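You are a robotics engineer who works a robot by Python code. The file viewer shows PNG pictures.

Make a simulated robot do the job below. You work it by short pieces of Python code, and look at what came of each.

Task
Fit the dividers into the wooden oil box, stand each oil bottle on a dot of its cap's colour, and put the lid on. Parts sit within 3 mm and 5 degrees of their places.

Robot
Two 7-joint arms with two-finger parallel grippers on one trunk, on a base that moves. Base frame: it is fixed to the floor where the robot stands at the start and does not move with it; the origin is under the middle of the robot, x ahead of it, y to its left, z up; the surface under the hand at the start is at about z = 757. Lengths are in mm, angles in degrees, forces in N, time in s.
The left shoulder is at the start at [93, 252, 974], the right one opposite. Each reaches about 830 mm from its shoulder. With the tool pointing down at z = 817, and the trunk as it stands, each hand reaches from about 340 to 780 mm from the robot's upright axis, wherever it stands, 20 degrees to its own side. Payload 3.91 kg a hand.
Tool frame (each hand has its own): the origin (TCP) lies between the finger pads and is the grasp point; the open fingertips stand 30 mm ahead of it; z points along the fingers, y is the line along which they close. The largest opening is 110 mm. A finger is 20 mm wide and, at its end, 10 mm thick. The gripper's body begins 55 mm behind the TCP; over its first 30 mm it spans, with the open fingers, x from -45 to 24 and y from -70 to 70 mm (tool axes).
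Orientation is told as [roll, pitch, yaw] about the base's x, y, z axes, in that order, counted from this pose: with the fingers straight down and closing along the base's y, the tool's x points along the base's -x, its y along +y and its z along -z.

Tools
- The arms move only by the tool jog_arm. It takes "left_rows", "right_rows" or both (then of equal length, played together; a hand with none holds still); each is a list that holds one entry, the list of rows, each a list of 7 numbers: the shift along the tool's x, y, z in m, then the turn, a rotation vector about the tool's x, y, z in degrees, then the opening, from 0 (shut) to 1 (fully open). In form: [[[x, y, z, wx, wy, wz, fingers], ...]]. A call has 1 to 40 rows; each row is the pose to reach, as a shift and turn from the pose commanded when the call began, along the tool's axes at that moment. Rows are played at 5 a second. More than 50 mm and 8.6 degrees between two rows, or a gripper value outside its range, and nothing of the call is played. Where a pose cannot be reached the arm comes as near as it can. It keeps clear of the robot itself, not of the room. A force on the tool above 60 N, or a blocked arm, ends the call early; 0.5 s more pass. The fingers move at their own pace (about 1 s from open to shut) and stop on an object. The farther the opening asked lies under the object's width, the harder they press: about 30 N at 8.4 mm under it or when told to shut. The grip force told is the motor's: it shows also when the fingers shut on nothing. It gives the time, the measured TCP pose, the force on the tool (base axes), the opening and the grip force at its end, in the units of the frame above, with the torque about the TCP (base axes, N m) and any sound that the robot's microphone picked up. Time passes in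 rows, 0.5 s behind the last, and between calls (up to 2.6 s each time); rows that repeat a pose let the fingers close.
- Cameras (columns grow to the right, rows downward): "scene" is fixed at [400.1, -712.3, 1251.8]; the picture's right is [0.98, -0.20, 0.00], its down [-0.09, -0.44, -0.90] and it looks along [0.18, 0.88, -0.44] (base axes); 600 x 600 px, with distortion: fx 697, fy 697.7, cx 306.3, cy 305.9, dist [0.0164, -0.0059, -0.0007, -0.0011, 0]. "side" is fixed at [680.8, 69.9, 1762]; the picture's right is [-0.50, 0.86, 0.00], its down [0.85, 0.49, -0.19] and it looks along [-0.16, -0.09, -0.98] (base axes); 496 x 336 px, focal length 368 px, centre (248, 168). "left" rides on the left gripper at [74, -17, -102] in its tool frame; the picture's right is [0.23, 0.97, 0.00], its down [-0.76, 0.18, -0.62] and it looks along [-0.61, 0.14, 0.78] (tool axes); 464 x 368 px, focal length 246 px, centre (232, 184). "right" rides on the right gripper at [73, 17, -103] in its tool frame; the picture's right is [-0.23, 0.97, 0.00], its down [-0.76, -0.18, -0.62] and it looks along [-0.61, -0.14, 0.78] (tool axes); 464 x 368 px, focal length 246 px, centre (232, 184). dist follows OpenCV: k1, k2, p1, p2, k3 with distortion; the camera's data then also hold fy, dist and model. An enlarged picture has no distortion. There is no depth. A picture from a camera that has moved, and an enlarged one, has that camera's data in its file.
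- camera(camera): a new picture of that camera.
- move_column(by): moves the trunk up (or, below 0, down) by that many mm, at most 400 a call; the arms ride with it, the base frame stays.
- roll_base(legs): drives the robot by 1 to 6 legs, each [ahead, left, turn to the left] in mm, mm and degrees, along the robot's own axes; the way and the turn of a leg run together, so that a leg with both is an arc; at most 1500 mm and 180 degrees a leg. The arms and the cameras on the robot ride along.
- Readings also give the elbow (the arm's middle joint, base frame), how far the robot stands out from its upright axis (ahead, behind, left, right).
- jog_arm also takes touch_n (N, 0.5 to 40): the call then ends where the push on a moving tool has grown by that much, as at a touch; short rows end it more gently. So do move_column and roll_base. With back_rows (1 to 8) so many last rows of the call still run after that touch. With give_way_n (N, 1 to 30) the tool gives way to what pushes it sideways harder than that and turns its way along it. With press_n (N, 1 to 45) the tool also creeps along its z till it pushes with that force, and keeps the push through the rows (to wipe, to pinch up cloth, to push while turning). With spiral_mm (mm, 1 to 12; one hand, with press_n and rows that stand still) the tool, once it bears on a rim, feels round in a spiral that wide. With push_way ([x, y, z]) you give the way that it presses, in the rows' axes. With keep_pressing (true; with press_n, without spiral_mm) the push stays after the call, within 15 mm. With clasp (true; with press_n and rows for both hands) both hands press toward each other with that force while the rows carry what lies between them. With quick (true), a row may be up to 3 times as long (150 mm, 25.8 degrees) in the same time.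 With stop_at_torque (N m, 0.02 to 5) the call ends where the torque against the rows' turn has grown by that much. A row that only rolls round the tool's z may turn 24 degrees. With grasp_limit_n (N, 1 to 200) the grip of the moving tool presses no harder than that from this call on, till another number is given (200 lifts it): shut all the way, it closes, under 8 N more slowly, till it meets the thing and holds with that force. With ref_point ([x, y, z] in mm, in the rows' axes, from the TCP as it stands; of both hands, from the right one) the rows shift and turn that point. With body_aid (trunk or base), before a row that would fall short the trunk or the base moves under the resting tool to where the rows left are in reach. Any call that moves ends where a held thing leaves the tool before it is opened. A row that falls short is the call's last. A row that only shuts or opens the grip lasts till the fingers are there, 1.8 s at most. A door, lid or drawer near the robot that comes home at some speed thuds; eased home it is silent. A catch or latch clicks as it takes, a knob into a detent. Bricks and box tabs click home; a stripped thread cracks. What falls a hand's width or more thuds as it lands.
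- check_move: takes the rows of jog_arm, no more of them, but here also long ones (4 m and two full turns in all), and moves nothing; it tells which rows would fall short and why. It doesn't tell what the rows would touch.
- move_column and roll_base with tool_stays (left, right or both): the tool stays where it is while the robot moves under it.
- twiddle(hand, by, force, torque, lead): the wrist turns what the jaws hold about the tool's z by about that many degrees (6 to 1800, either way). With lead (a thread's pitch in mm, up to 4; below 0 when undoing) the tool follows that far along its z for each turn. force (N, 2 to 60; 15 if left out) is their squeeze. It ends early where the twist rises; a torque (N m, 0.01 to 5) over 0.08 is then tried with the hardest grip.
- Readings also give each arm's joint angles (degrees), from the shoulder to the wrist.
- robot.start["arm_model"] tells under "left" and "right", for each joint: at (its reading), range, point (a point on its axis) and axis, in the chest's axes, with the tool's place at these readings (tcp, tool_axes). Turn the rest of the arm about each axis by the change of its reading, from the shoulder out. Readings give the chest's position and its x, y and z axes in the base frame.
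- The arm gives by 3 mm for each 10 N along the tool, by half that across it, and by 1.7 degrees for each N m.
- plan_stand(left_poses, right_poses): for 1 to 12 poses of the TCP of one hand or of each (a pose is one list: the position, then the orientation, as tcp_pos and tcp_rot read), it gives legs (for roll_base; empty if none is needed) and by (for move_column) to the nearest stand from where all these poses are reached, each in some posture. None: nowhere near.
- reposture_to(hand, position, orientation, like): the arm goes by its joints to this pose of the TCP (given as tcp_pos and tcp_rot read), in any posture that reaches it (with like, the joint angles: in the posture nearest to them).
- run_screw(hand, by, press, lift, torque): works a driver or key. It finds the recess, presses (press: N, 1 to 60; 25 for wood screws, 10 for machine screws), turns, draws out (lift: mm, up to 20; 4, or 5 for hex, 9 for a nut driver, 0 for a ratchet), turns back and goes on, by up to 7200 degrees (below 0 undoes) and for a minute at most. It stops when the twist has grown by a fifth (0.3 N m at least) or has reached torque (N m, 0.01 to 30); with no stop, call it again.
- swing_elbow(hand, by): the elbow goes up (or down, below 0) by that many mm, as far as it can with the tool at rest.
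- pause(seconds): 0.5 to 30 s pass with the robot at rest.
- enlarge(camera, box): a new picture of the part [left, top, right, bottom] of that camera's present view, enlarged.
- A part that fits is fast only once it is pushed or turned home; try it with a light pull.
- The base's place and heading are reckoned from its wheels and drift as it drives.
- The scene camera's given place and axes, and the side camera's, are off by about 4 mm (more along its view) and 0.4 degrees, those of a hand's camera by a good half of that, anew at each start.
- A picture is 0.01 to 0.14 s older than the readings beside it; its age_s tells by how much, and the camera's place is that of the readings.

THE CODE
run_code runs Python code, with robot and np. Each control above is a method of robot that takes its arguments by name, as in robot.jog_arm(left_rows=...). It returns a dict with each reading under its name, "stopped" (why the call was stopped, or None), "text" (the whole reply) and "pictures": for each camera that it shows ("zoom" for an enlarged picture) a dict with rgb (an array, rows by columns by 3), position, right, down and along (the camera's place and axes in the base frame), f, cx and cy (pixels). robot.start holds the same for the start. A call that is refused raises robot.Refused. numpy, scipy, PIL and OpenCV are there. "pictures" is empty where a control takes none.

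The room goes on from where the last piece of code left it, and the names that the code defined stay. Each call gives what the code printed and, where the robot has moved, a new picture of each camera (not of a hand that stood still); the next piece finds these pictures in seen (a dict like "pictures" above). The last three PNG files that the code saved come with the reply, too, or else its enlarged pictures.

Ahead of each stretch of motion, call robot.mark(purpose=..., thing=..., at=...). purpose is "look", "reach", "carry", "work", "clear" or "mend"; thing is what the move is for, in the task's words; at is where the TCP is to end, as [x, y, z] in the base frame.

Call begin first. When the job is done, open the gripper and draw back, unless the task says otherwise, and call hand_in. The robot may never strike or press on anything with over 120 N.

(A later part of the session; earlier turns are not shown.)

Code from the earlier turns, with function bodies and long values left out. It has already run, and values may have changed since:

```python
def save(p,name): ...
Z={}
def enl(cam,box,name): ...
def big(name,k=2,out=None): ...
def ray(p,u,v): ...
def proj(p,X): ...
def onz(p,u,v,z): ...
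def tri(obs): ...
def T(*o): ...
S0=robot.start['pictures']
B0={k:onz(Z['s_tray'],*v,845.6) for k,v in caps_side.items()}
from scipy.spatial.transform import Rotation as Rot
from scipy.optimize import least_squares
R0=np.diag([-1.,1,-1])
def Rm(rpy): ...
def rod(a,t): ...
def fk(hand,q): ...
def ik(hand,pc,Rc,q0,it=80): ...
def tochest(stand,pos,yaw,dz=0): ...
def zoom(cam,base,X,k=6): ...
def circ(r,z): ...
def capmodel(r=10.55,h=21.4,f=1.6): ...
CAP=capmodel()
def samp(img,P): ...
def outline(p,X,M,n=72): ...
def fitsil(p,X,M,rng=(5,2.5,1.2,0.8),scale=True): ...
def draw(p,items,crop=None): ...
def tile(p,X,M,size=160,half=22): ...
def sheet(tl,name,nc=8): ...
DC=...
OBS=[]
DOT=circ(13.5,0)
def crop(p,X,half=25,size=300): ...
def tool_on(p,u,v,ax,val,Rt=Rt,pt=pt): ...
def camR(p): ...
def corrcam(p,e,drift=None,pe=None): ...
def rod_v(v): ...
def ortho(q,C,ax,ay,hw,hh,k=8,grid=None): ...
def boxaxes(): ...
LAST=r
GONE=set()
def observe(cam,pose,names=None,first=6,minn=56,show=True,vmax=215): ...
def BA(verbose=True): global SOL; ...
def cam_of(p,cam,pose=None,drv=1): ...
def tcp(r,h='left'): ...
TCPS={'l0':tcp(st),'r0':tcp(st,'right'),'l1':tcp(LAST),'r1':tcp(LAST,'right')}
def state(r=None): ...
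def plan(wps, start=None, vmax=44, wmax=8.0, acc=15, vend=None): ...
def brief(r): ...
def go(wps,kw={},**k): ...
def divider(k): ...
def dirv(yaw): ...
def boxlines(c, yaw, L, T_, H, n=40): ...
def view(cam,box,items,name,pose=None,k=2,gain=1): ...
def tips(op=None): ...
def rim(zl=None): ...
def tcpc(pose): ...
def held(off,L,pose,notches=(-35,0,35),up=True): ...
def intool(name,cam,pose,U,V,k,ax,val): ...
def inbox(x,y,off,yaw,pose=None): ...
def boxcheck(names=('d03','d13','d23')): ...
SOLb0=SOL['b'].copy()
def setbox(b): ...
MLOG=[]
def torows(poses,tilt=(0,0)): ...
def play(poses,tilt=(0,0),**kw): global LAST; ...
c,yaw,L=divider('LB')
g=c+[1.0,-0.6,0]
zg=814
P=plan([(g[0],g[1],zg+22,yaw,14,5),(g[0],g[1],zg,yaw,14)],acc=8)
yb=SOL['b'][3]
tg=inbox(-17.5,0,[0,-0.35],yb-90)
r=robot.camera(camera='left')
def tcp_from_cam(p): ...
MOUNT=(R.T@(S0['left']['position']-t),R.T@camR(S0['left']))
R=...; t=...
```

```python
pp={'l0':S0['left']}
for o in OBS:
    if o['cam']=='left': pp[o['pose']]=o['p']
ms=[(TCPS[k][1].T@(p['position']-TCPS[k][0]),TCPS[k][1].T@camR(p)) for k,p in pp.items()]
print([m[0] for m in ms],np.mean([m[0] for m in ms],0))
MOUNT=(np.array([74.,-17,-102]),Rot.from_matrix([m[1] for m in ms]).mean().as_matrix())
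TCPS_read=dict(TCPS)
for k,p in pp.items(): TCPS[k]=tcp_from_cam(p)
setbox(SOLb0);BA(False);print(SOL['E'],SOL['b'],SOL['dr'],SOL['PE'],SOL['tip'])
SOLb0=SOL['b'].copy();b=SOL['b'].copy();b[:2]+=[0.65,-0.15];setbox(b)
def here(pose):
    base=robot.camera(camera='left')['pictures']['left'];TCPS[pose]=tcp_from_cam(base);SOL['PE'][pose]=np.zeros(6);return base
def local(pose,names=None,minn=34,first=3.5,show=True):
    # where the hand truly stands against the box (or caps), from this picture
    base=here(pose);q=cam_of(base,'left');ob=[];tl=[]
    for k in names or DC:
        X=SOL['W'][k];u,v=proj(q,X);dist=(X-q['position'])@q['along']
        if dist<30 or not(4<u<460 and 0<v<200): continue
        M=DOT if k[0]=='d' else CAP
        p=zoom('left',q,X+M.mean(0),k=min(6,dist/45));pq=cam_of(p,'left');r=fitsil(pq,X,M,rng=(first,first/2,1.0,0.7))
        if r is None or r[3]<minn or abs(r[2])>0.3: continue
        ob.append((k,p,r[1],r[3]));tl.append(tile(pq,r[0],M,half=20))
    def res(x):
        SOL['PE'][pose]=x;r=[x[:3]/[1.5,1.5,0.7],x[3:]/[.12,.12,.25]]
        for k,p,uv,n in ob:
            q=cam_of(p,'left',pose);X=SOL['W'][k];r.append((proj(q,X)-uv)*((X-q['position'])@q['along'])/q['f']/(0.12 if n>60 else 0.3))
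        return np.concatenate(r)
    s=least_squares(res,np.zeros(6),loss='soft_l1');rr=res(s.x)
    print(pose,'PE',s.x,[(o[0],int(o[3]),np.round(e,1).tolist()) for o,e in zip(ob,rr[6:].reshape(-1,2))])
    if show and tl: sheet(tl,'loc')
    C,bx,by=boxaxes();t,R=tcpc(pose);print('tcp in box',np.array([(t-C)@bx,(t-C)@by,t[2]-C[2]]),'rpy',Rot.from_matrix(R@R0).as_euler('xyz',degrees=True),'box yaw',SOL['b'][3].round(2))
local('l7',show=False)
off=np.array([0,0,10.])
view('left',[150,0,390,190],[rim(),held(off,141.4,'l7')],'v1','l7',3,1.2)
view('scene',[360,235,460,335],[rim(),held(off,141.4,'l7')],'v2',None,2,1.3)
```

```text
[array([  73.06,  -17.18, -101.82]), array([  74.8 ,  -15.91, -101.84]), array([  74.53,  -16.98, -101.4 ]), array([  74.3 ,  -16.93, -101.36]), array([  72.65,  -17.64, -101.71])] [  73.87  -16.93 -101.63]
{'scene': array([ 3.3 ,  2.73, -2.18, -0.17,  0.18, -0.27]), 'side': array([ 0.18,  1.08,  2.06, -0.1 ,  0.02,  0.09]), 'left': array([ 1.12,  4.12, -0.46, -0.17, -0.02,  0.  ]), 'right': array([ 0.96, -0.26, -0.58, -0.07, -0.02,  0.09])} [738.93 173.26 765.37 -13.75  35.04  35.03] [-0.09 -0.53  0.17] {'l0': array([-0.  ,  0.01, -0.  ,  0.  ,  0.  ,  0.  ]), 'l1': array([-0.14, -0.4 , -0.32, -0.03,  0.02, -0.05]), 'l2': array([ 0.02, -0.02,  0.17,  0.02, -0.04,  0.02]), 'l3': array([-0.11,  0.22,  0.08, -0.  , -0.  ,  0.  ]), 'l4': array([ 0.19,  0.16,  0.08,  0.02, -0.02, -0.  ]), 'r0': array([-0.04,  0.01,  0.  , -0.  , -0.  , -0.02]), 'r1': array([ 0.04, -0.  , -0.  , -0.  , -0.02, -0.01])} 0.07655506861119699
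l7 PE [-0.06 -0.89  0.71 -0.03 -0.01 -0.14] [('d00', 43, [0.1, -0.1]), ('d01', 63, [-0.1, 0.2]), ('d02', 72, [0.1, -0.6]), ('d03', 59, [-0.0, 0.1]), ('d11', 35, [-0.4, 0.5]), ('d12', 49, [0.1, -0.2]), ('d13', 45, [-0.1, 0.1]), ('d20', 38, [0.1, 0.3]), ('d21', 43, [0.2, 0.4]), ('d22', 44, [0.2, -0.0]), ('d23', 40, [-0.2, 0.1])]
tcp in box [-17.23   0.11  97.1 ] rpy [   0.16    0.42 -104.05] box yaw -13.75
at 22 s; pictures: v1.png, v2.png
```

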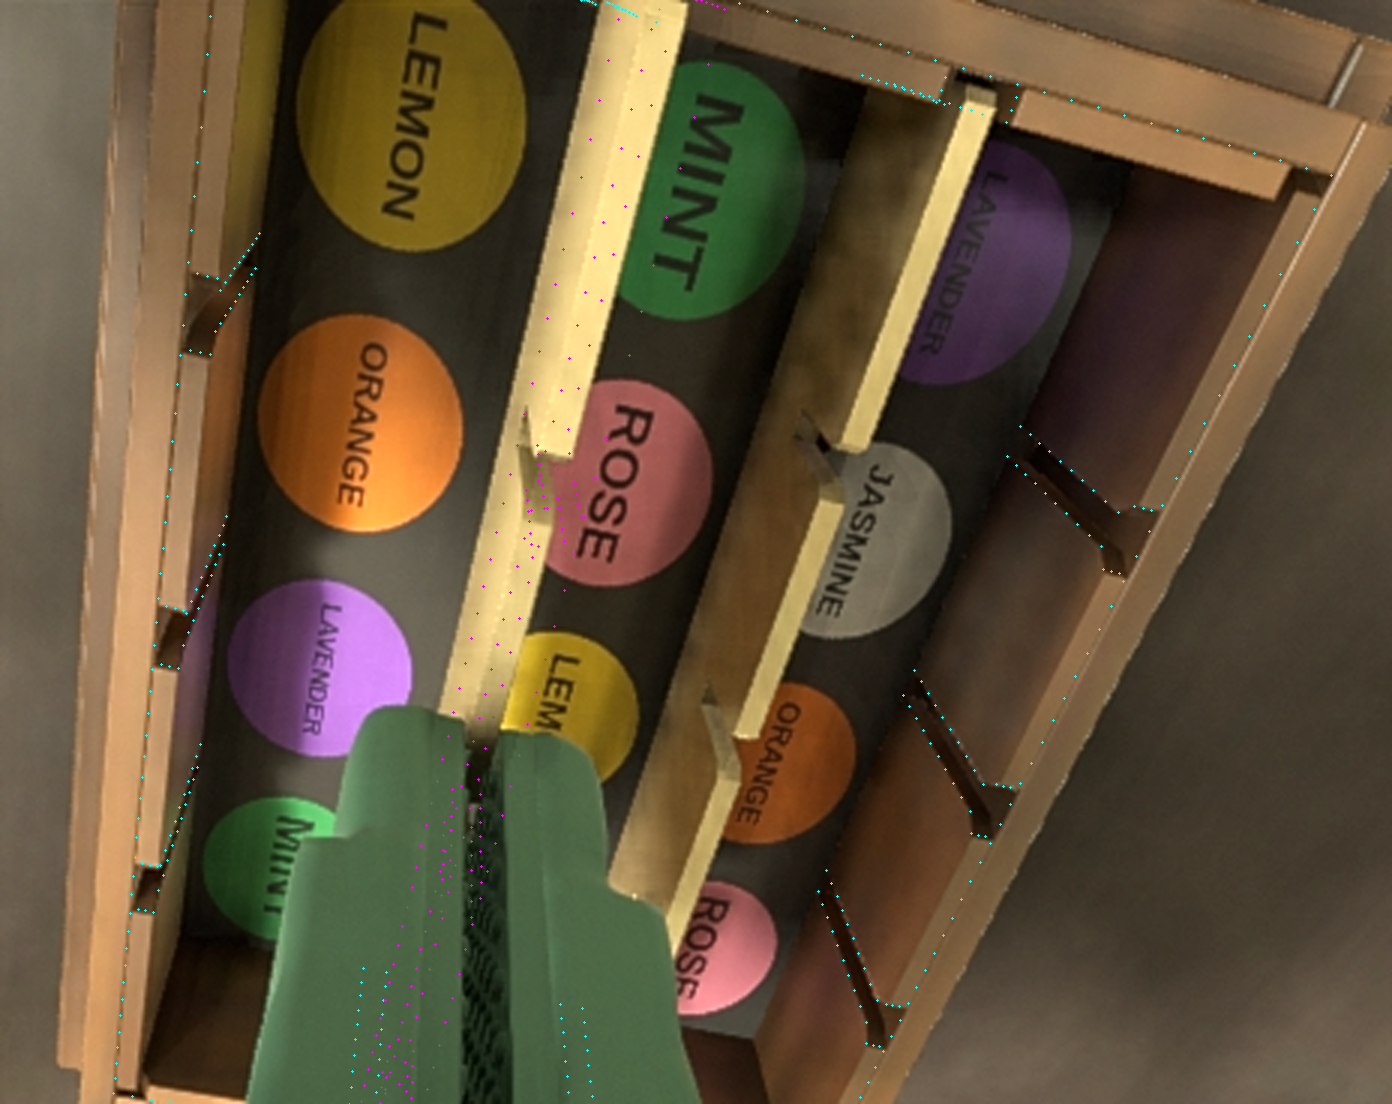

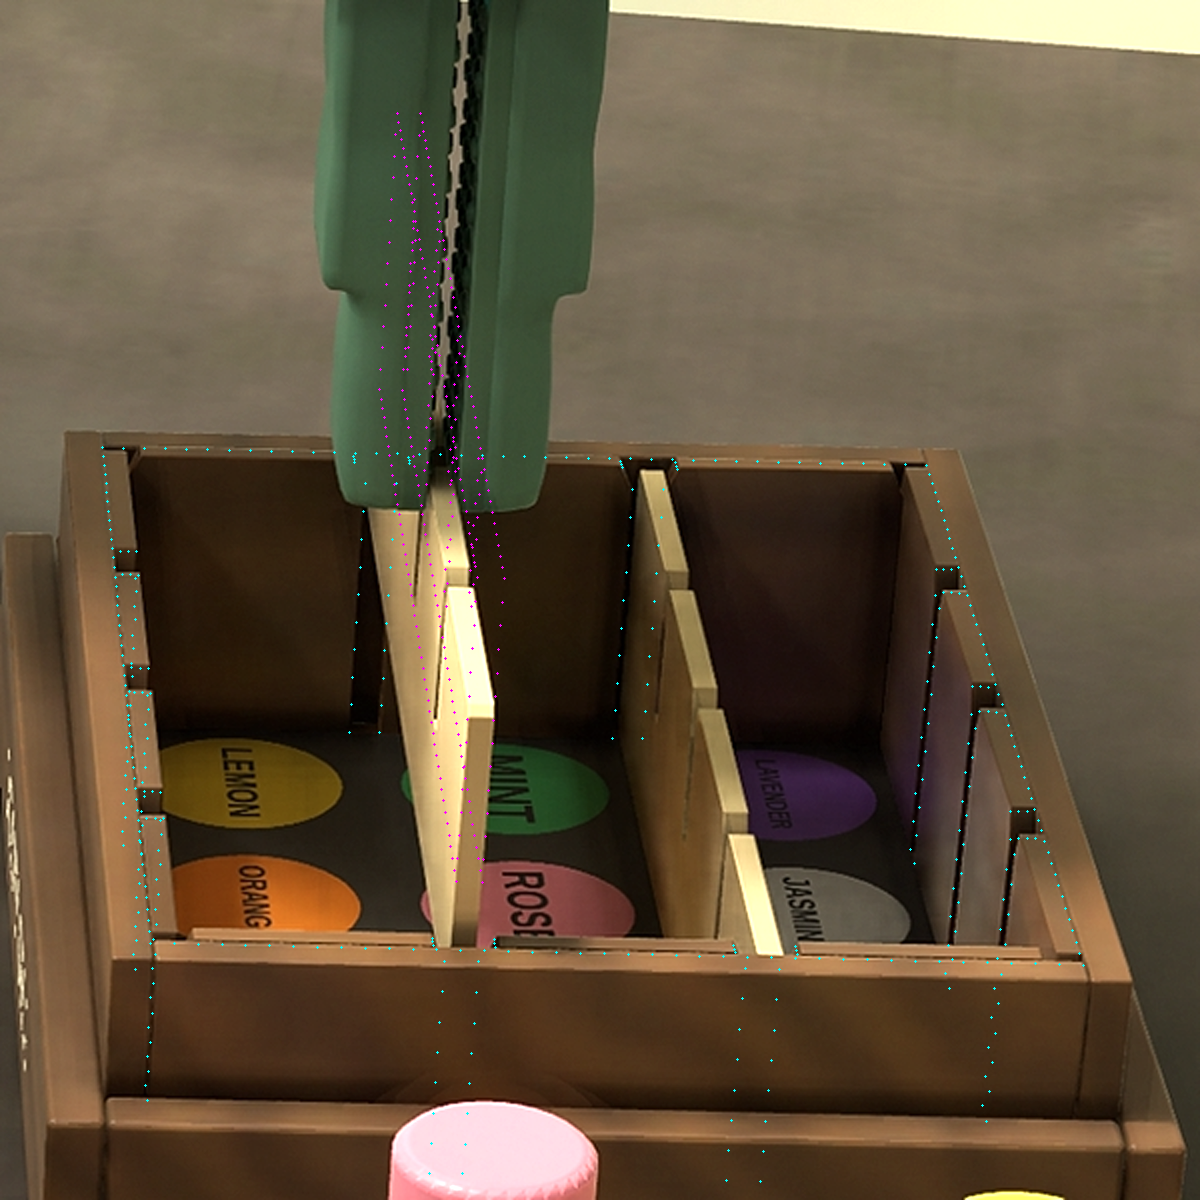

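```python
C,bx,by=boxaxes()
def tobox(X):
    C,bx,by=boxaxes();d=np.array(X)-C;return np.array([d@bx,d@by,d[2]])
def onbox(name,cam,pose,U,V,k,ax,val):
    C,bx,by=boxaxes();return tool_on(cam_of(Z[name],cam,pose),U/k,V/k,ax,val,np.c_[bx,by,[0,0,1]],C)
qh=cam_of(Z['v1'],'left','l7');qs=cam_of(Z['v2'],'scene')
for U,V in [(481,716),(460,587),(456,569),(441,482)]:
    print('scene',[onbox('v2','scene',None,U,V,2,1,y) for y in(-70.7,-38,-32,-3)])
for U,V in [(556,456),(537,522),(484,742)]:
    print('hand',[onbox('v1','left','l7',U,V,3,2,z) for z in(70,74,78)])
view('left',[205,105,285,165],[],'v3','l7',2.5,1.5)
view('scene',[380,255,425,320],[],'v4',None,2,1.5)
view('left',[215,0,315,75],[rim()],'v5','l7',2.5,1.2)
```

```text
scene [array([-17.57, -70.7 ,  69.22]), array([-13.96, -38.  ,  53.64]), array([-13.3 , -32.  ,  50.78]), array([-10.1 ,  -3.  ,  36.95])]
scene [array([-21.02, -70.7 ,  85.46]), array([-17.54, -38.  ,  70.48]), array([-16.9 , -32.  ,  67.74]), array([-13.82,  -3.  ,  54.45])]
scene [array([-21.62, -70.7 ,  87.71]), array([-18.16, -38.  ,  72.81]), array([-17.53, -32.  ,  70.08]), array([-14.46,  -3.  ,  56.87])]
scene [array([-24.01, -70.7 ,  98.5 ]), array([-20.64, -38.  ,  84.01]), array([-20.02, -32.  ,  81.35]), array([-17.03,  -3.  ,  68.5 ])]
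hand [array([-16.85,  37.36,  70.  ]), array([-17.32,  38.37,  74.  ]), array([-17.79,  39.38,  78.  ])]
hand [array([-17.08,  31.45,  70.  ]), array([-17.54,  32.64,  74.  ]), array([-18.  ,  33.83,  78.  ])]
hand [array([-16.92,   9.33,  70.  ]), array([-17.39,  11.19,  74.  ]), array([-17.86,  13.04,  78.  ])]
at 22 s; pictures: v3.png, v4.png, v5.png
```

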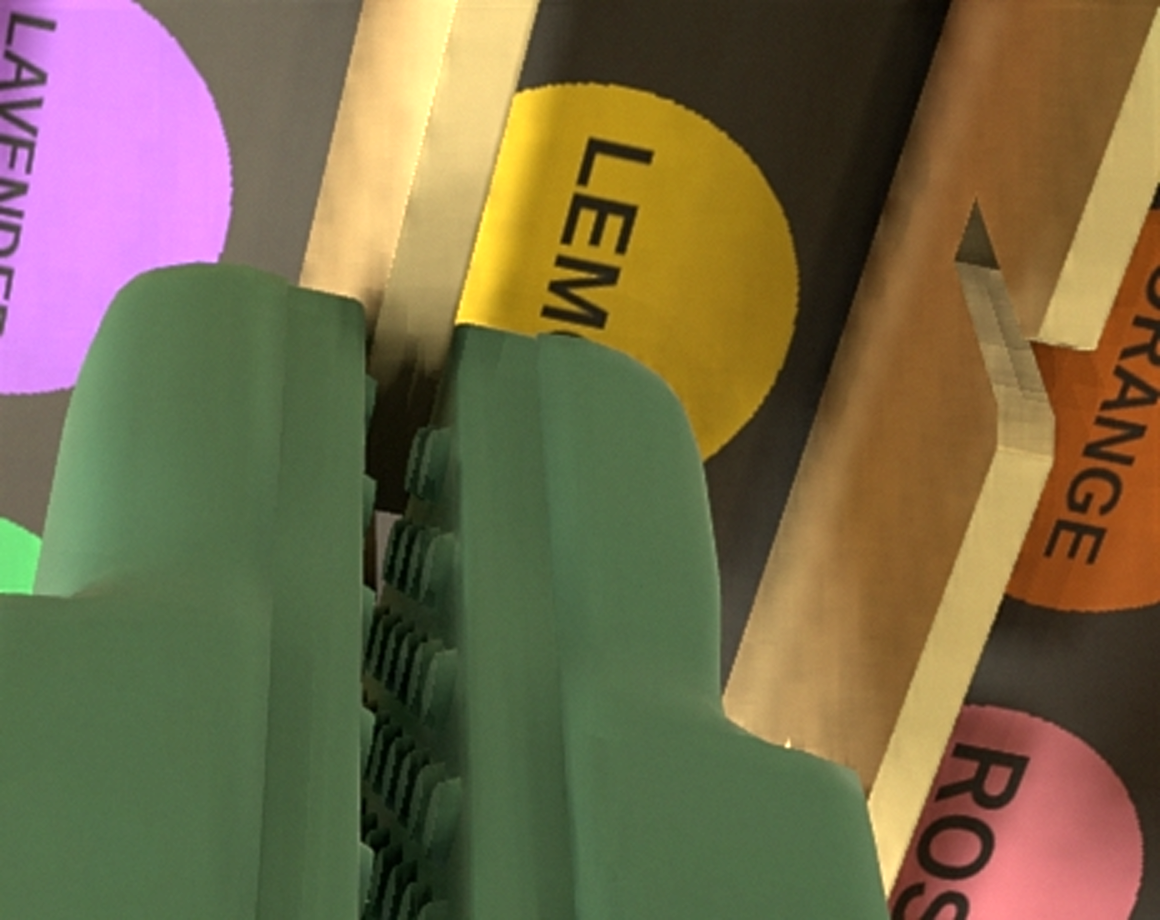

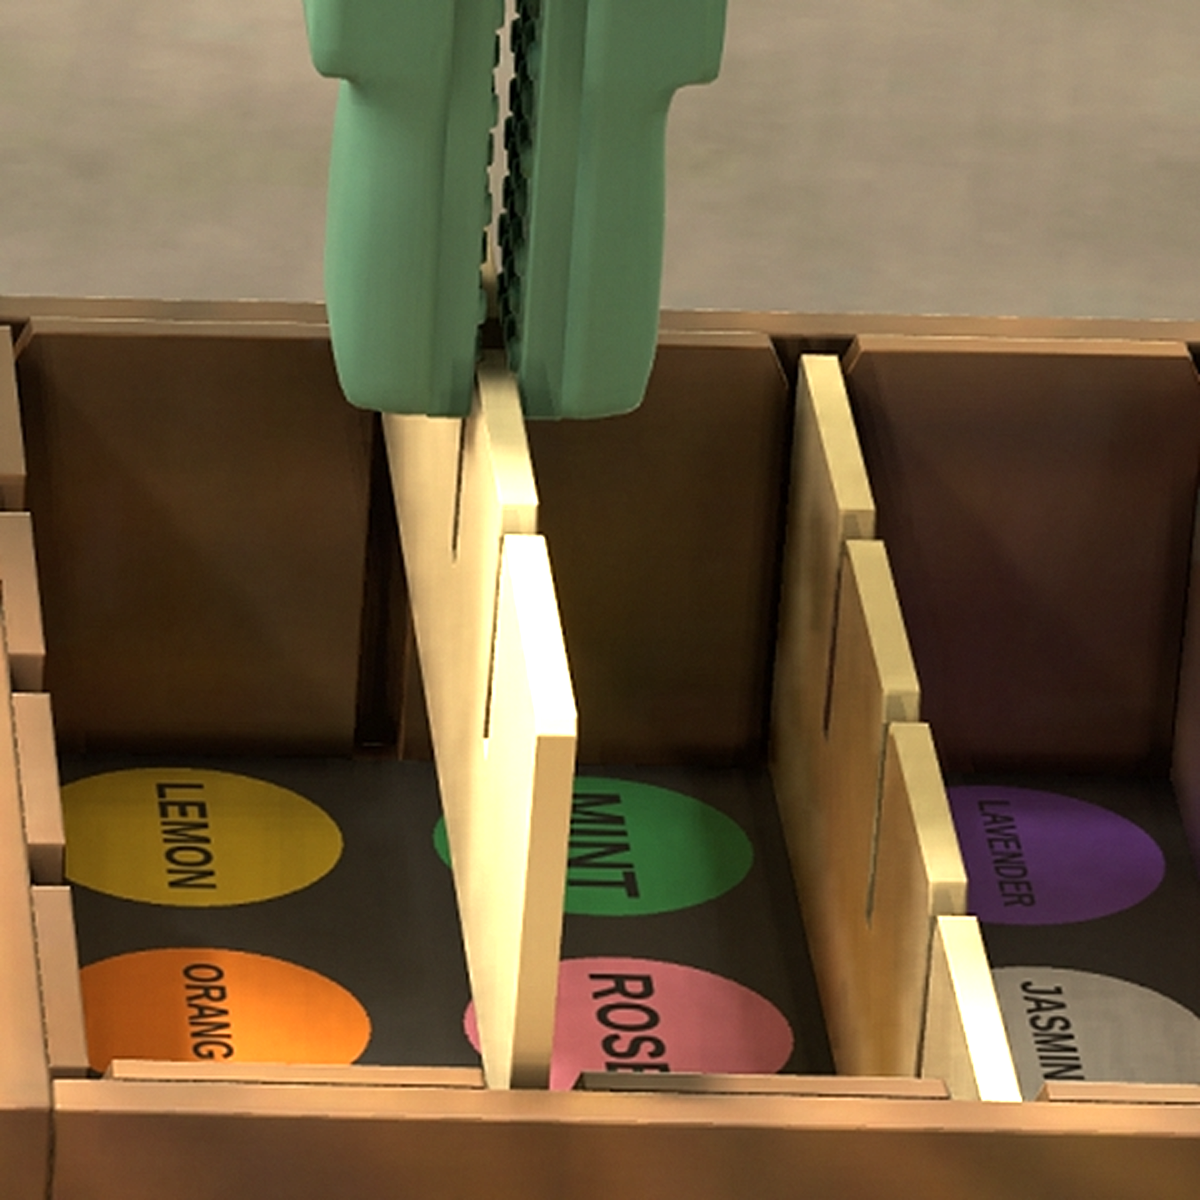

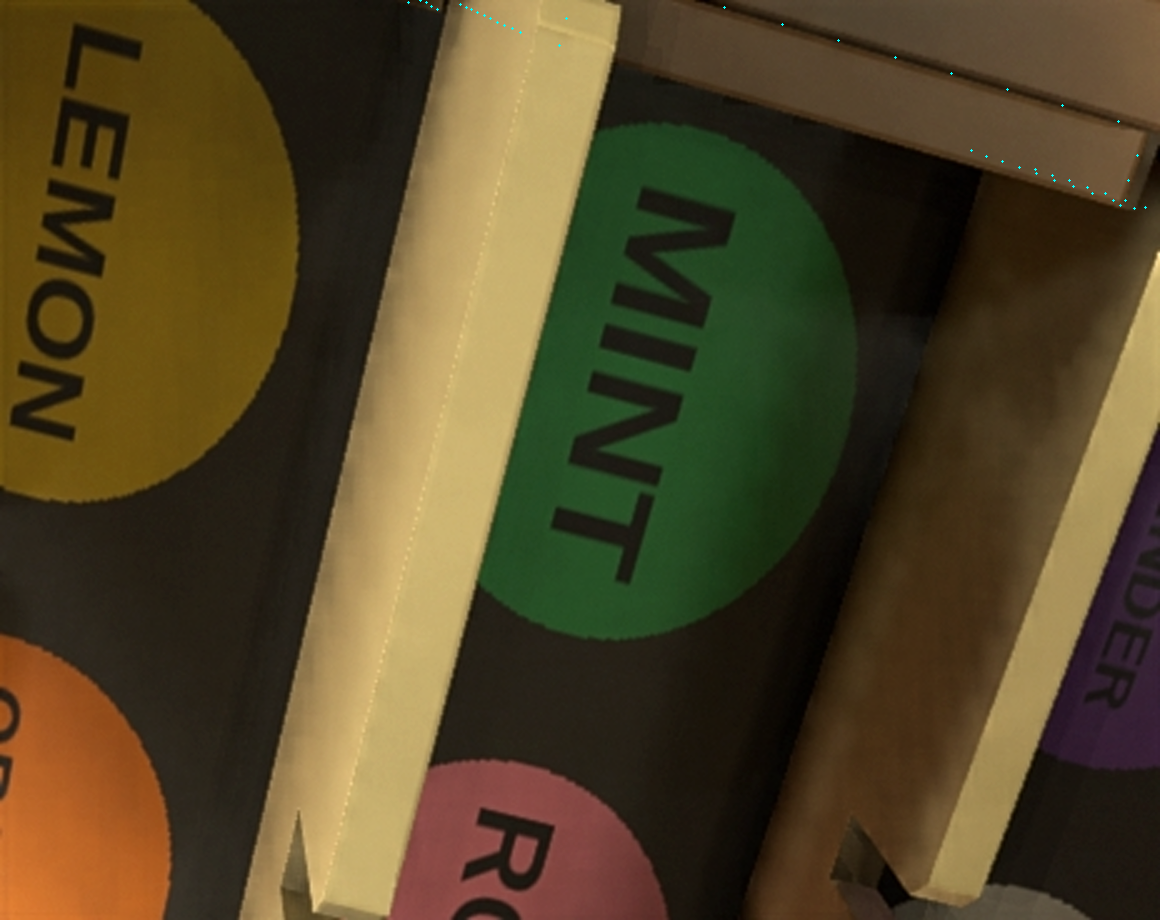

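```python
s=state();ro=LAST['left_tcp_rot']
P=[[s[0],s[1],s[2]-dz,s[3],0] for dz in np.linspace(4,32.2,7)]
play(P,tilt=ro[:2],touch_n=3)
view('scene',[360,250,460,350],[rim()],'v2',None,2,1.3)
def capcheck(names=None):
    base=robot.camera(camera='scene')['pictures']['scene'];q=cam_of(base,'scene');out=[]
    for k in names or [k for k in B0 if k not in GONE]:
        X=SOL['W'][k];p=zoom('scene',q,X);r=fitsil(cam_of(p,'scene'),X,CAP,rng=(3,1.5,.8))
        out.append((k,np.round(r[0]-X,1).tolist(),int(r[3])) if r else (k,None))
    print(out)
capcheck()
```

```text
t 23.5 pos [722.8, 179.3, 829.9] rot [0.2, 0.3, -103.9] F [0.2, 0.1, 0.9] M [-0.06, -0.01, 0.02] open 2.2 grip 29.9 q [129.4, 68.6, -84.6, 94.4, 90.9, -97.3, -51.2] stopped None
    ["left joints allow a turn about the tool's z of: [120.0, -220.0]"]
    miss [-2.   1.4  0.2  0. ]
[('Y1', [0.1, -0.0, -0.0], 72), ('P1', [0.1, -0.0, -0.0], 72), ('W1', [0.1, -0.1, -0.1], 67), ('O1', [0.0, -0.0, -0.1], 71), ('W2', [-0.0, 0.0, -0.0], 65), ('G1', [0.1, -0.1, -0.1], 59), ('O2', [0.0, -0.1, -0.1], 72), ('G2', [0.0, -0.1, -0.1], 57), ('V1', [0.1, -0.1, -0.2], 55), ('V2', [0.1, -0.1, -0.2], 51), ('P2', [0.1, -0.1, -0.1], 61), ('Y2', [0.1, -0.0, -0.0], 54)]
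at 24 s; pictures: scene, left, side, v2.png
```

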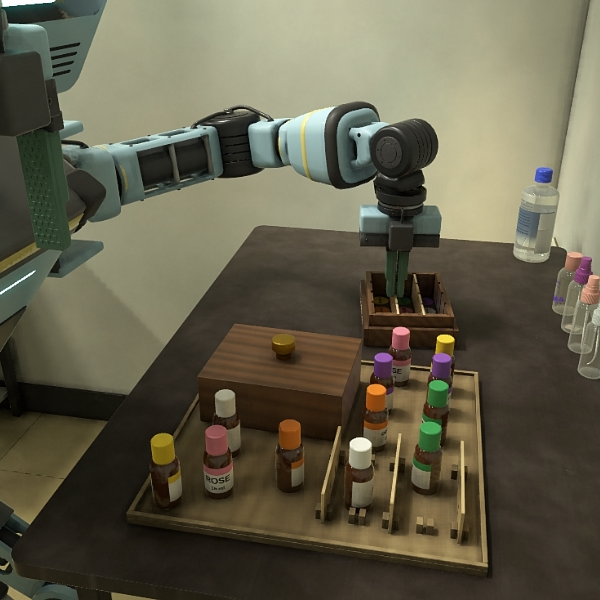

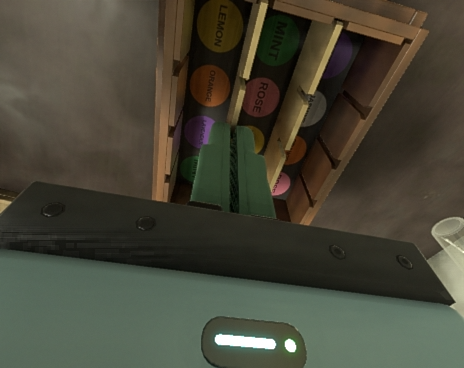

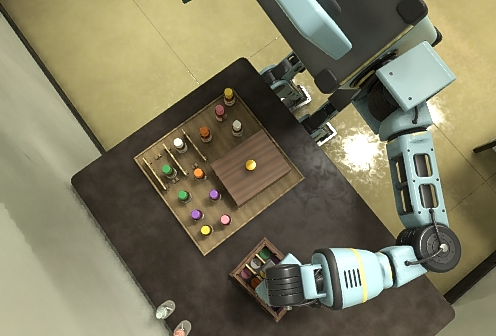

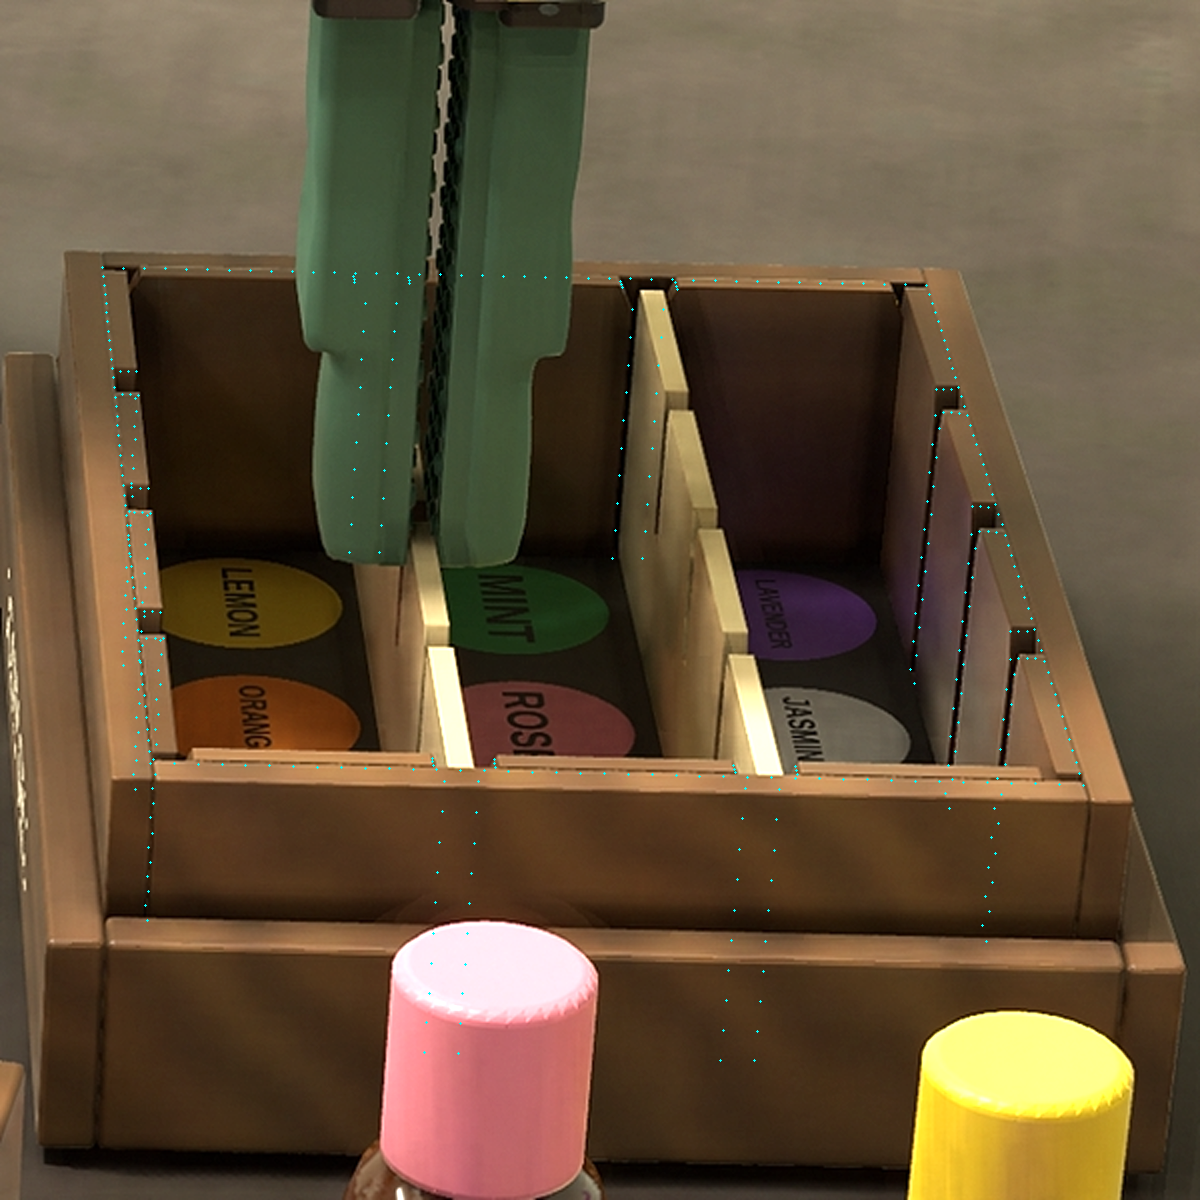

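```python
CMDOP=0.;REST=None
def rest():
    # the hand's pose at rest, from a picture taken now
    global REST
    REST=tcp_from_cam(robot.camera(camera='left')['pictures']['left']);return REST
def settle(pose):
    global REST
    REST=tcpc(pose)
def rpy(R): return Rot.from_matrix(R@R0).as_euler('xyz',degrees=True)
def state(r=None):
    t,R=REST;return np.r_[t,rpy(R)[2],CMDOP]
YOFF=0.15
def torows(poses,tilt=(0,0)):
    p,R=REST;rows=[];Rc=rod_v([0,0,YOFF])@R
    for w in poses:
        rows.append(list(Rc.T@(np.array(w[:3])-p)/1000)+list(np.degrees(Rot.from_matrix(R.T@Rm([tilt[0],tilt[1],w[3]])).as_rotvec()))+[float(np.clip(w[4]/110,0,1))])
    return [[float(x) for x in r] for r in rows]
def play(poses,tilt=(0,0),**kw):
    global LAST,CMDOP
    s=state();r0=rpy(REST[1])
    LAST=robot.jog_arm(left_rows=[torows(poses,tilt)],**kw);CMDOP=float(poses[-1][4]);rest()
    r=LAST;print('t',r['time_s'],'read',r['left_tcp_pos'],r['left_tcp_rot'],'rest',REST[0],rpy(REST[1]),'miss',state()[:4]-np.array(poses[-1][:4]),'\n   F',r['left_wrist_force'],'open',r['left_opening'],'grip',r['left_gripper_force'],'q',r['left_joint angles'],'stopped',r['stopped'])
    ex=[l for l in r['text'].split('\n') if not l.startswith(('time_s','left_tcp','left_wrist_force:','left_moment','left_opening','left_gripper','left_joint','left_elbow','right_','trunk travel','robot x','stands out','chest ','left joints allow','stopped in'))]
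    if ex: print('   ',ex)
    MLOG.append((s,r0,np.array(poses[-1]),state(),YOFF,LAST['stopped']));return LAST
rest()
for k in('S1','S2','S3'):
    c,yaw,L=divider(k);print(k,c,yaw,[(n,round((SOL['W'][n]-c)@dirv(yaw),1),round((SOL['W'][n]-c)@dirv(yaw+90),1)) for n in B0 if np.linalg.norm((SOL['W'][n]-c)[:2])<60])
SH={'S1':-3.,'S2':-1.,'S3':3.}
def clear(op,dz):
    s=state();robot.mark(purpose='clear',thing=THING,at=[s[0],s[1],s[2]+dz])
    play(np.vstack([[[s[0],s[1],s[2],s[3],op]],plan([(s[0],s[1],s[2]+dz,s[3],op)],start=np.r_[s[:4],op])]))
THING='second long divider';clear(10,22)
def to_short(k):
    c,yaw,L=divider(k);g=c+SH[k]*dirv(yaw);s=state()
    robot.mark(purpose='reach',thing='short divider',at=[g[0],g[1],819])
    go([(s[0],s[1],895,s[3],10,35),(g[0],g[1],895,yaw,10,25),(g[0],g[1],853,yaw,10)],vend=9)
    local('h'+k,names=[n for n in B0 if n not in GONE],minn=50,show=False)
    view('left',[130,0,370,190],[boxlines(*divider(k),3,39),tips2('h'+k)],'v1','h'+k,2.5,1.1)
def tips2(pose):
    t,R=tcpc(pose);h=LAST['left_opening']/2
    return t+np.array([[x,s*h,30] for x in np.linspace(-10,10,11) for s in(-1,1)]+[[x,s*(h+y),30] for x in(-10,10) for s in(-1,1) for y in range(0,10,2)])@R.T
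to_short('S1')
```

```text
S1 [ 542.07 -177.12  804.53] -112.43399322107875 [('O1', np.float64(4.4), np.float64(-41.9)), ('W2', np.float64(19.7), np.float64(30.1))]
S2 [ 601.29 -201.53  804.56] -112.3679091118796 [('W2', np.float64(19.7), np.float64(-34.0)), ('G1', np.float64(-19.3), np.float64(29.9))]
S3 [ 660.57 -225.77  804.47] -112.3017391864586 [('G1', np.float64(-19.3), np.float64(-34.1))]
t 24.7 read [722.9, 177.6, 852.0] [-0.3, -0.3, -103.8] rest [723.28 177.5  853.02] [  -0.22   -0.21 -103.8 ] miss [0.53 0.03 0.5  0.06] 
   F [0.7, 0.1, 0.2] open 10.1 grip 0.0 q [129.6, 67.8, -82.9, 93.1, 91.8, -99.6, -51.7] stopped None
t 27.8 read [542.5, -174.0, 852.1] [0.1, -0.1, -112.3] rest [ 541.6  -175.5   852.15] [   0.11   -0.17 -112.17] miss [-1.62 -1.15 -0.85  0.27] 
   F [-0.3, -1.5, -0.9] open 10.1 grip 0.0 q [130.8, 19.5, -84.1, 93.2, 94.0, -96.7, -11.4] stopped None
hS1 PE [-0.46  0.55  0.62  0.    0.03 -0.06] [('P1', 69, [-0.2, 0.1]), ('O1', 61, [0.2, -0.0])]
tcp in box [-110.   -385.26   87.4 ] rpy [   0.08   -0.18 -112.22] box yaw -13.75
at 28 s; pictures: scene, left, side, v1.png
```

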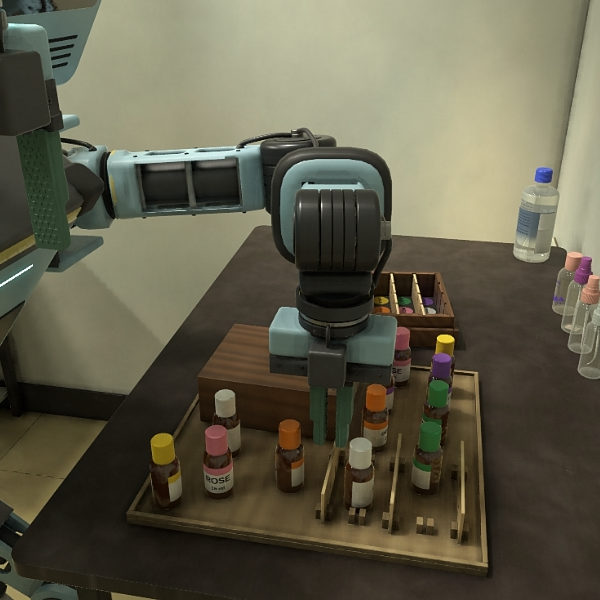

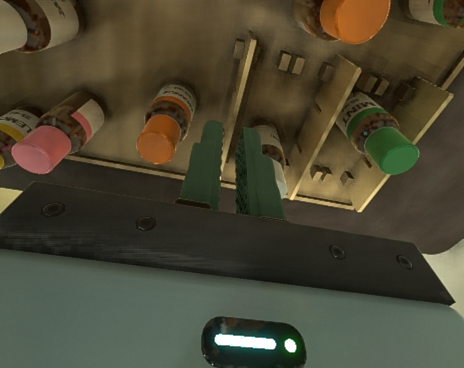

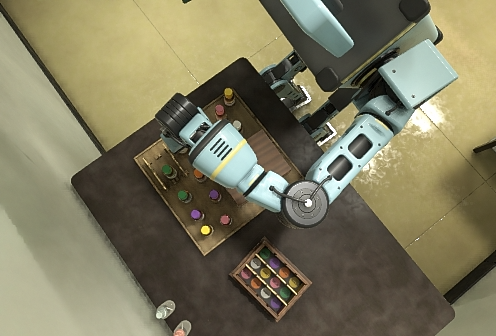

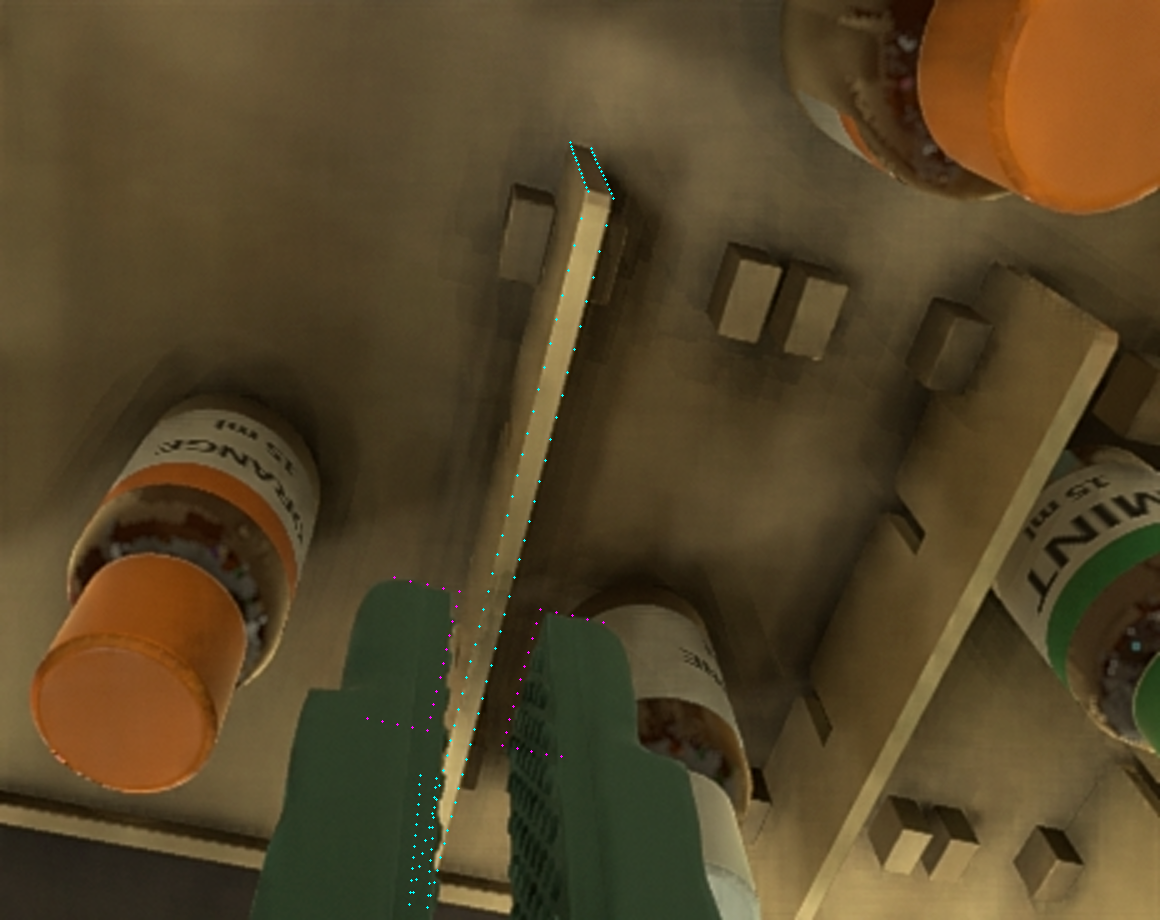

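```python
SLOT={'S1':-35,'S2':0,'S3':35};OFF={}
def take_short(k):
    global THING
    settle('h'+k);c,yaw,L=divider(k);g=c+SH[k]*dirv(yaw);zg=818.5
    P=plan([(g[0],g[1],zg+24,yaw,10,5),(g[0],g[1],zg,yaw,10)],acc=8)
    play(np.vstack([P,[[g[0],g[1],zg,yaw,0]]*2]))
    if not 1<LAST['left_opening']<4: print('no grip');return
    yb=SOL['b'][3];OFF[k]=np.array([SH[k],0,zg-c[2]]);tg=inbox(0,SLOT[k],OFF[k],yb)
    THING='short divider';robot.mark(purpose='carry',thing=THING,at=[tg[0],tg[1],818.5])
    s=state()
    go([(s[0],s[1],918,s[3],0,22),(tg[0],tg[1],918,yb,0,35),(tg[0],tg[1],867,yb,0)],vend=9)
    local('b'+k,show=False,minn=36)
    H=held(OFF[k],106.4,'b'+k,notches=(-17.5,17.5),up=False)
    view('left',[130,0,370,190],[rim(),H],'v1','b'+k,3,1.2)
    view('scene',[360,245,460,345],[rim(),H],'v2',None,2,1.3)
take_short('S1')
```

```text
t 29.7 read [545.6, -173.1, 817.7] [0.0, 0.3, -112.7] rest [ 544.01 -174.22  819.11] [  -0.03    0.37 -112.64] miss [ 0.79  0.13  0.61 -0.21] 
   F [-1.1, 0.0, 0.4] open 2.1 grip 29.8 q [128.5, 19.8, -87.0, 93.5, 91.6, -93.8, -12.1] stopped None
    ['left_mean force: [-0.5, -0.19, 0.04]']
t 33.8 read [728.9, 140.2, 864.2] [-0.3, 0.1, -13.9] rest [729.71 140.38 864.08] [ -0.36   0.09 -13.87] miss [ 1.36  0.55 -2.92 -0.11] 
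   F [-0.5, 0.2, 0.2] open 2.1 grip 29.9 q [130.7, 62.1, -83.5, 90.0, 92.1, -99.9, 41.1] stopped None
bS1 PE [-0.51  0.1   0.11  0.01  0.   -0.09] [('d00', 52, [0.0, -0.2]), ('d02', 56, [0.0, 0.0]), ('d03', 56, [-0.0, -0.0]), ('d10', 40, [-0.1, -0.1]), ('d12', 40, [0.1, 0.3]), ('d13', 39, [0.0, 0.1])]
tcp in box [ -2.33 -34.16  98.81] rpy [ -0.35   0.09 -13.95] box yaw -13.75
at 34 s; pictures: scene, left, side, v1.png, v2.png
```

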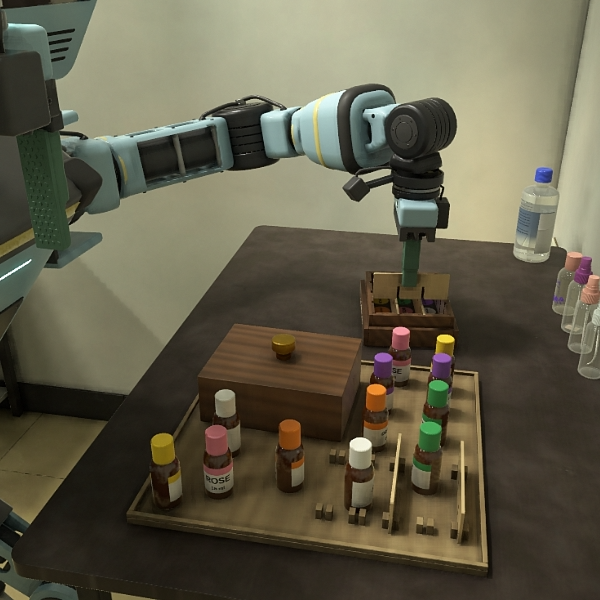

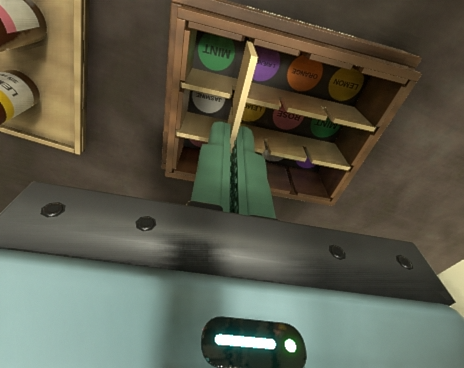

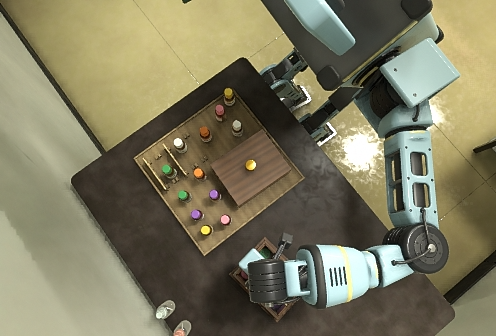

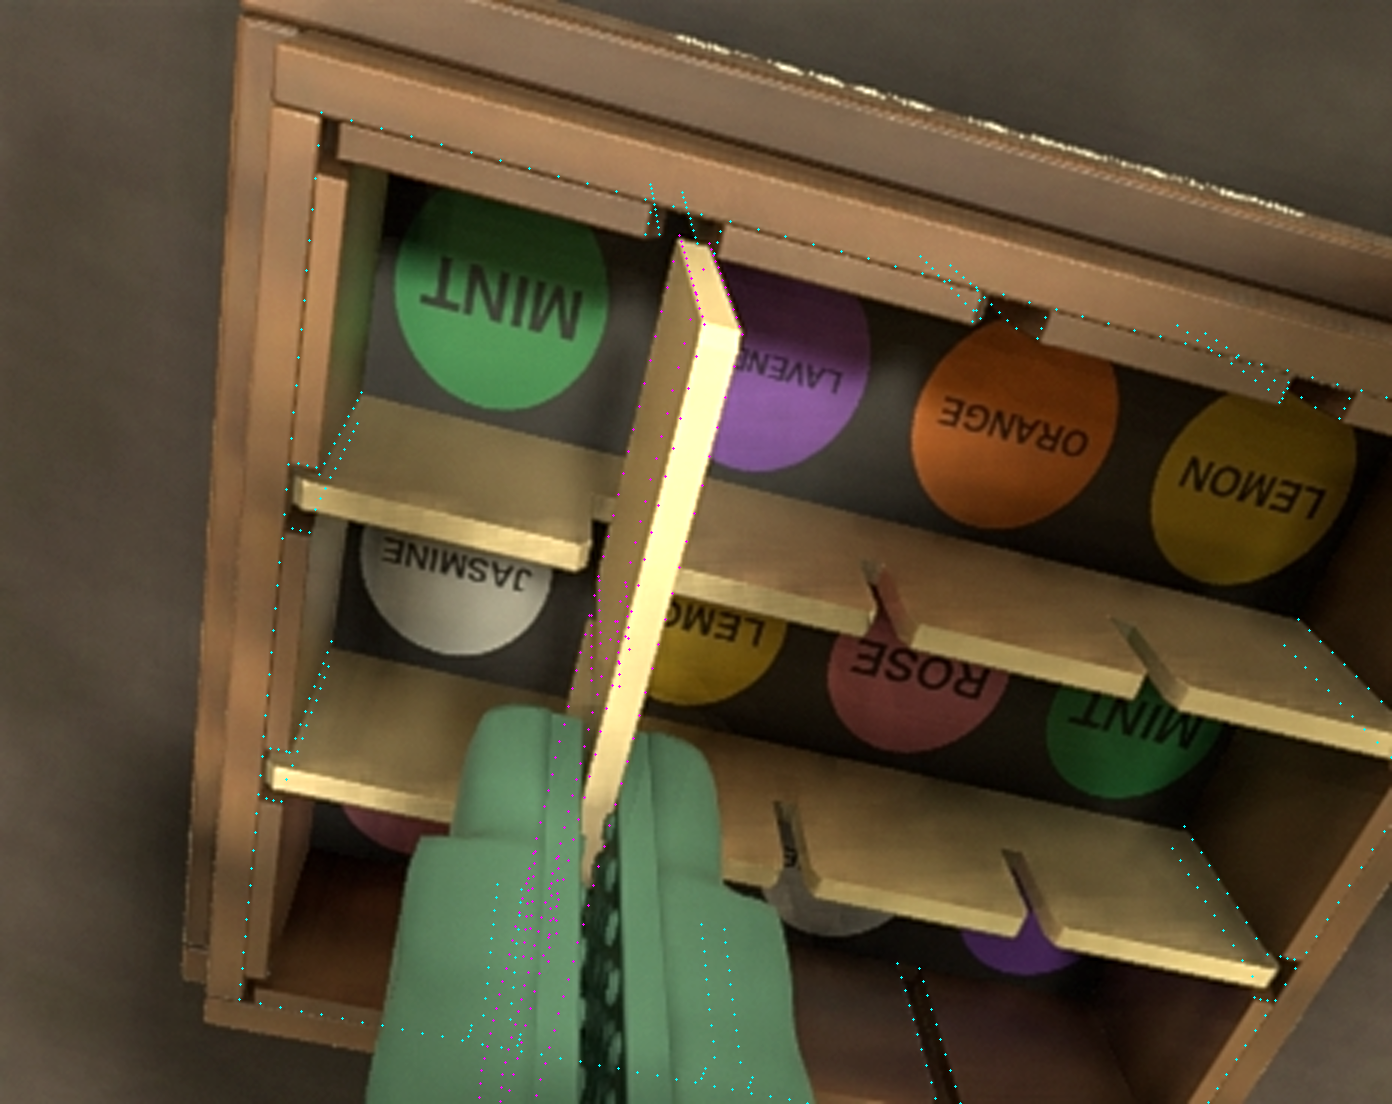

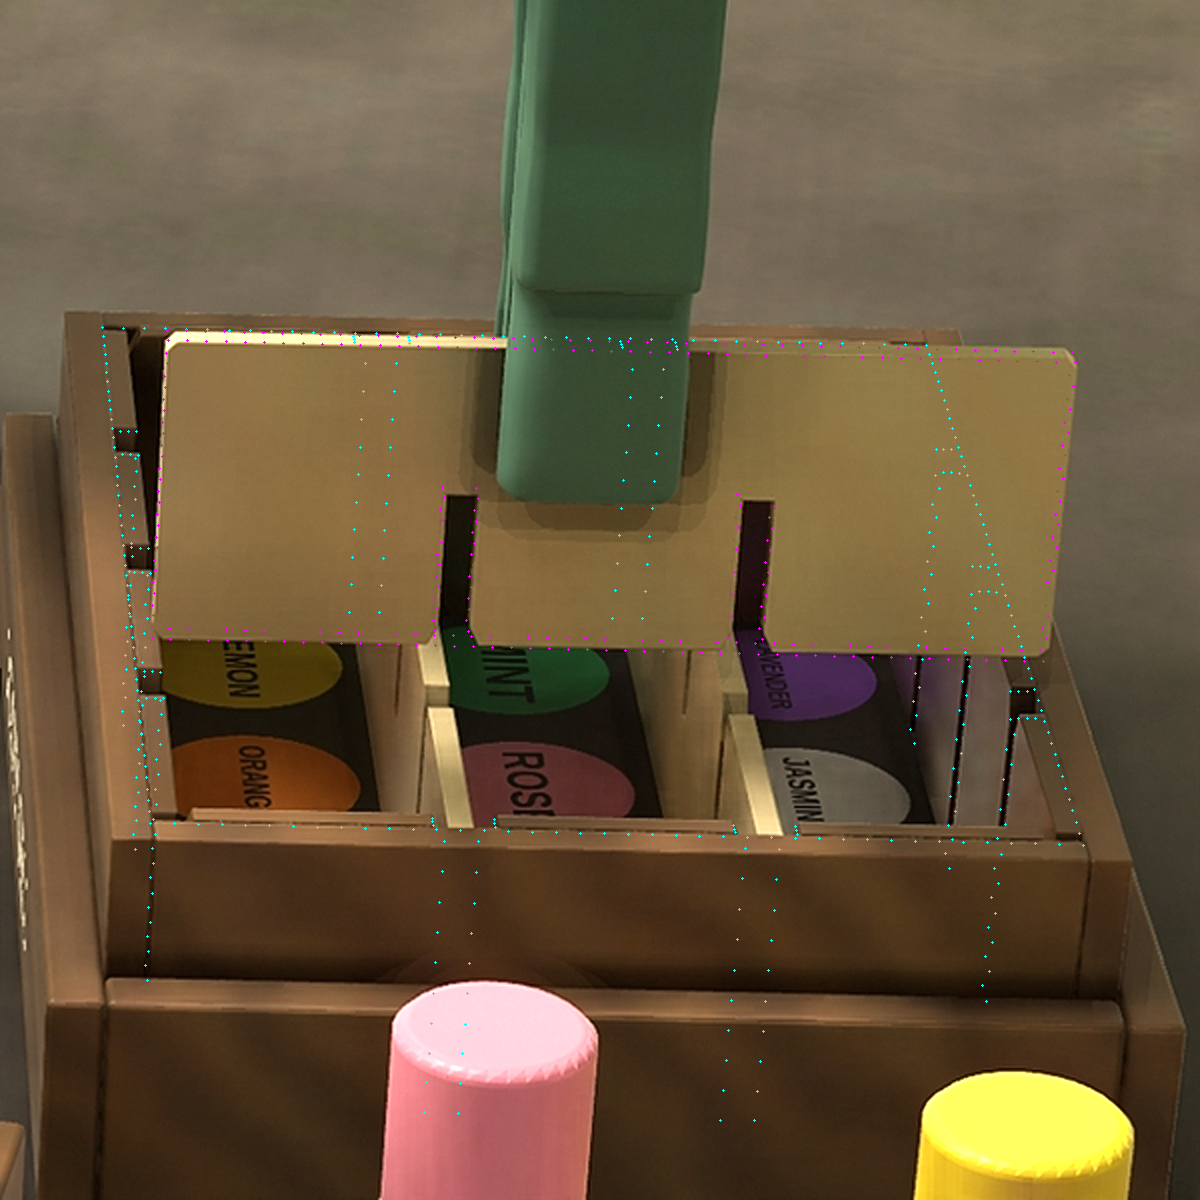

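```python
def seat_short(k,off=None):
    settle('b'+k);off=OFF[k] if off is None else off;yb=SOL['b'][3];tg=inbox(0,SLOT[k],off,yb);zb=SOL['b'][2]+off[2]+39;s=state()
    P=[[tg[0],tg[1],z,yb,0] for z in [s[2]-2]+list(np.linspace(s[2]-6,zb-0.9,9))]
    play(P,touch_n=5);print('floor at',zb)
    view('scene',[360,250,460,350],[rim()],'v2',None,2,1.3)
seat_short('S1')
```

```text
t 36.2 read [729.3, 139.9, 818.0] [0.3, 0.1, -13.4] rest [729.18 138.85 817.4 ] [  0.08   0.1  -13.34] miss [ 0.83 -0.98 -0.04  0.41] 
   F [0.1, -0.5, 0.6] open 2.1 grip 30.3 q [125.6, 62.8, -84.4, 91.5, 89.6, -94.9, 42.1] stopped None
floor at 818.3427801252766
at 36 s; pictures: scene, left, side, v2.png
```

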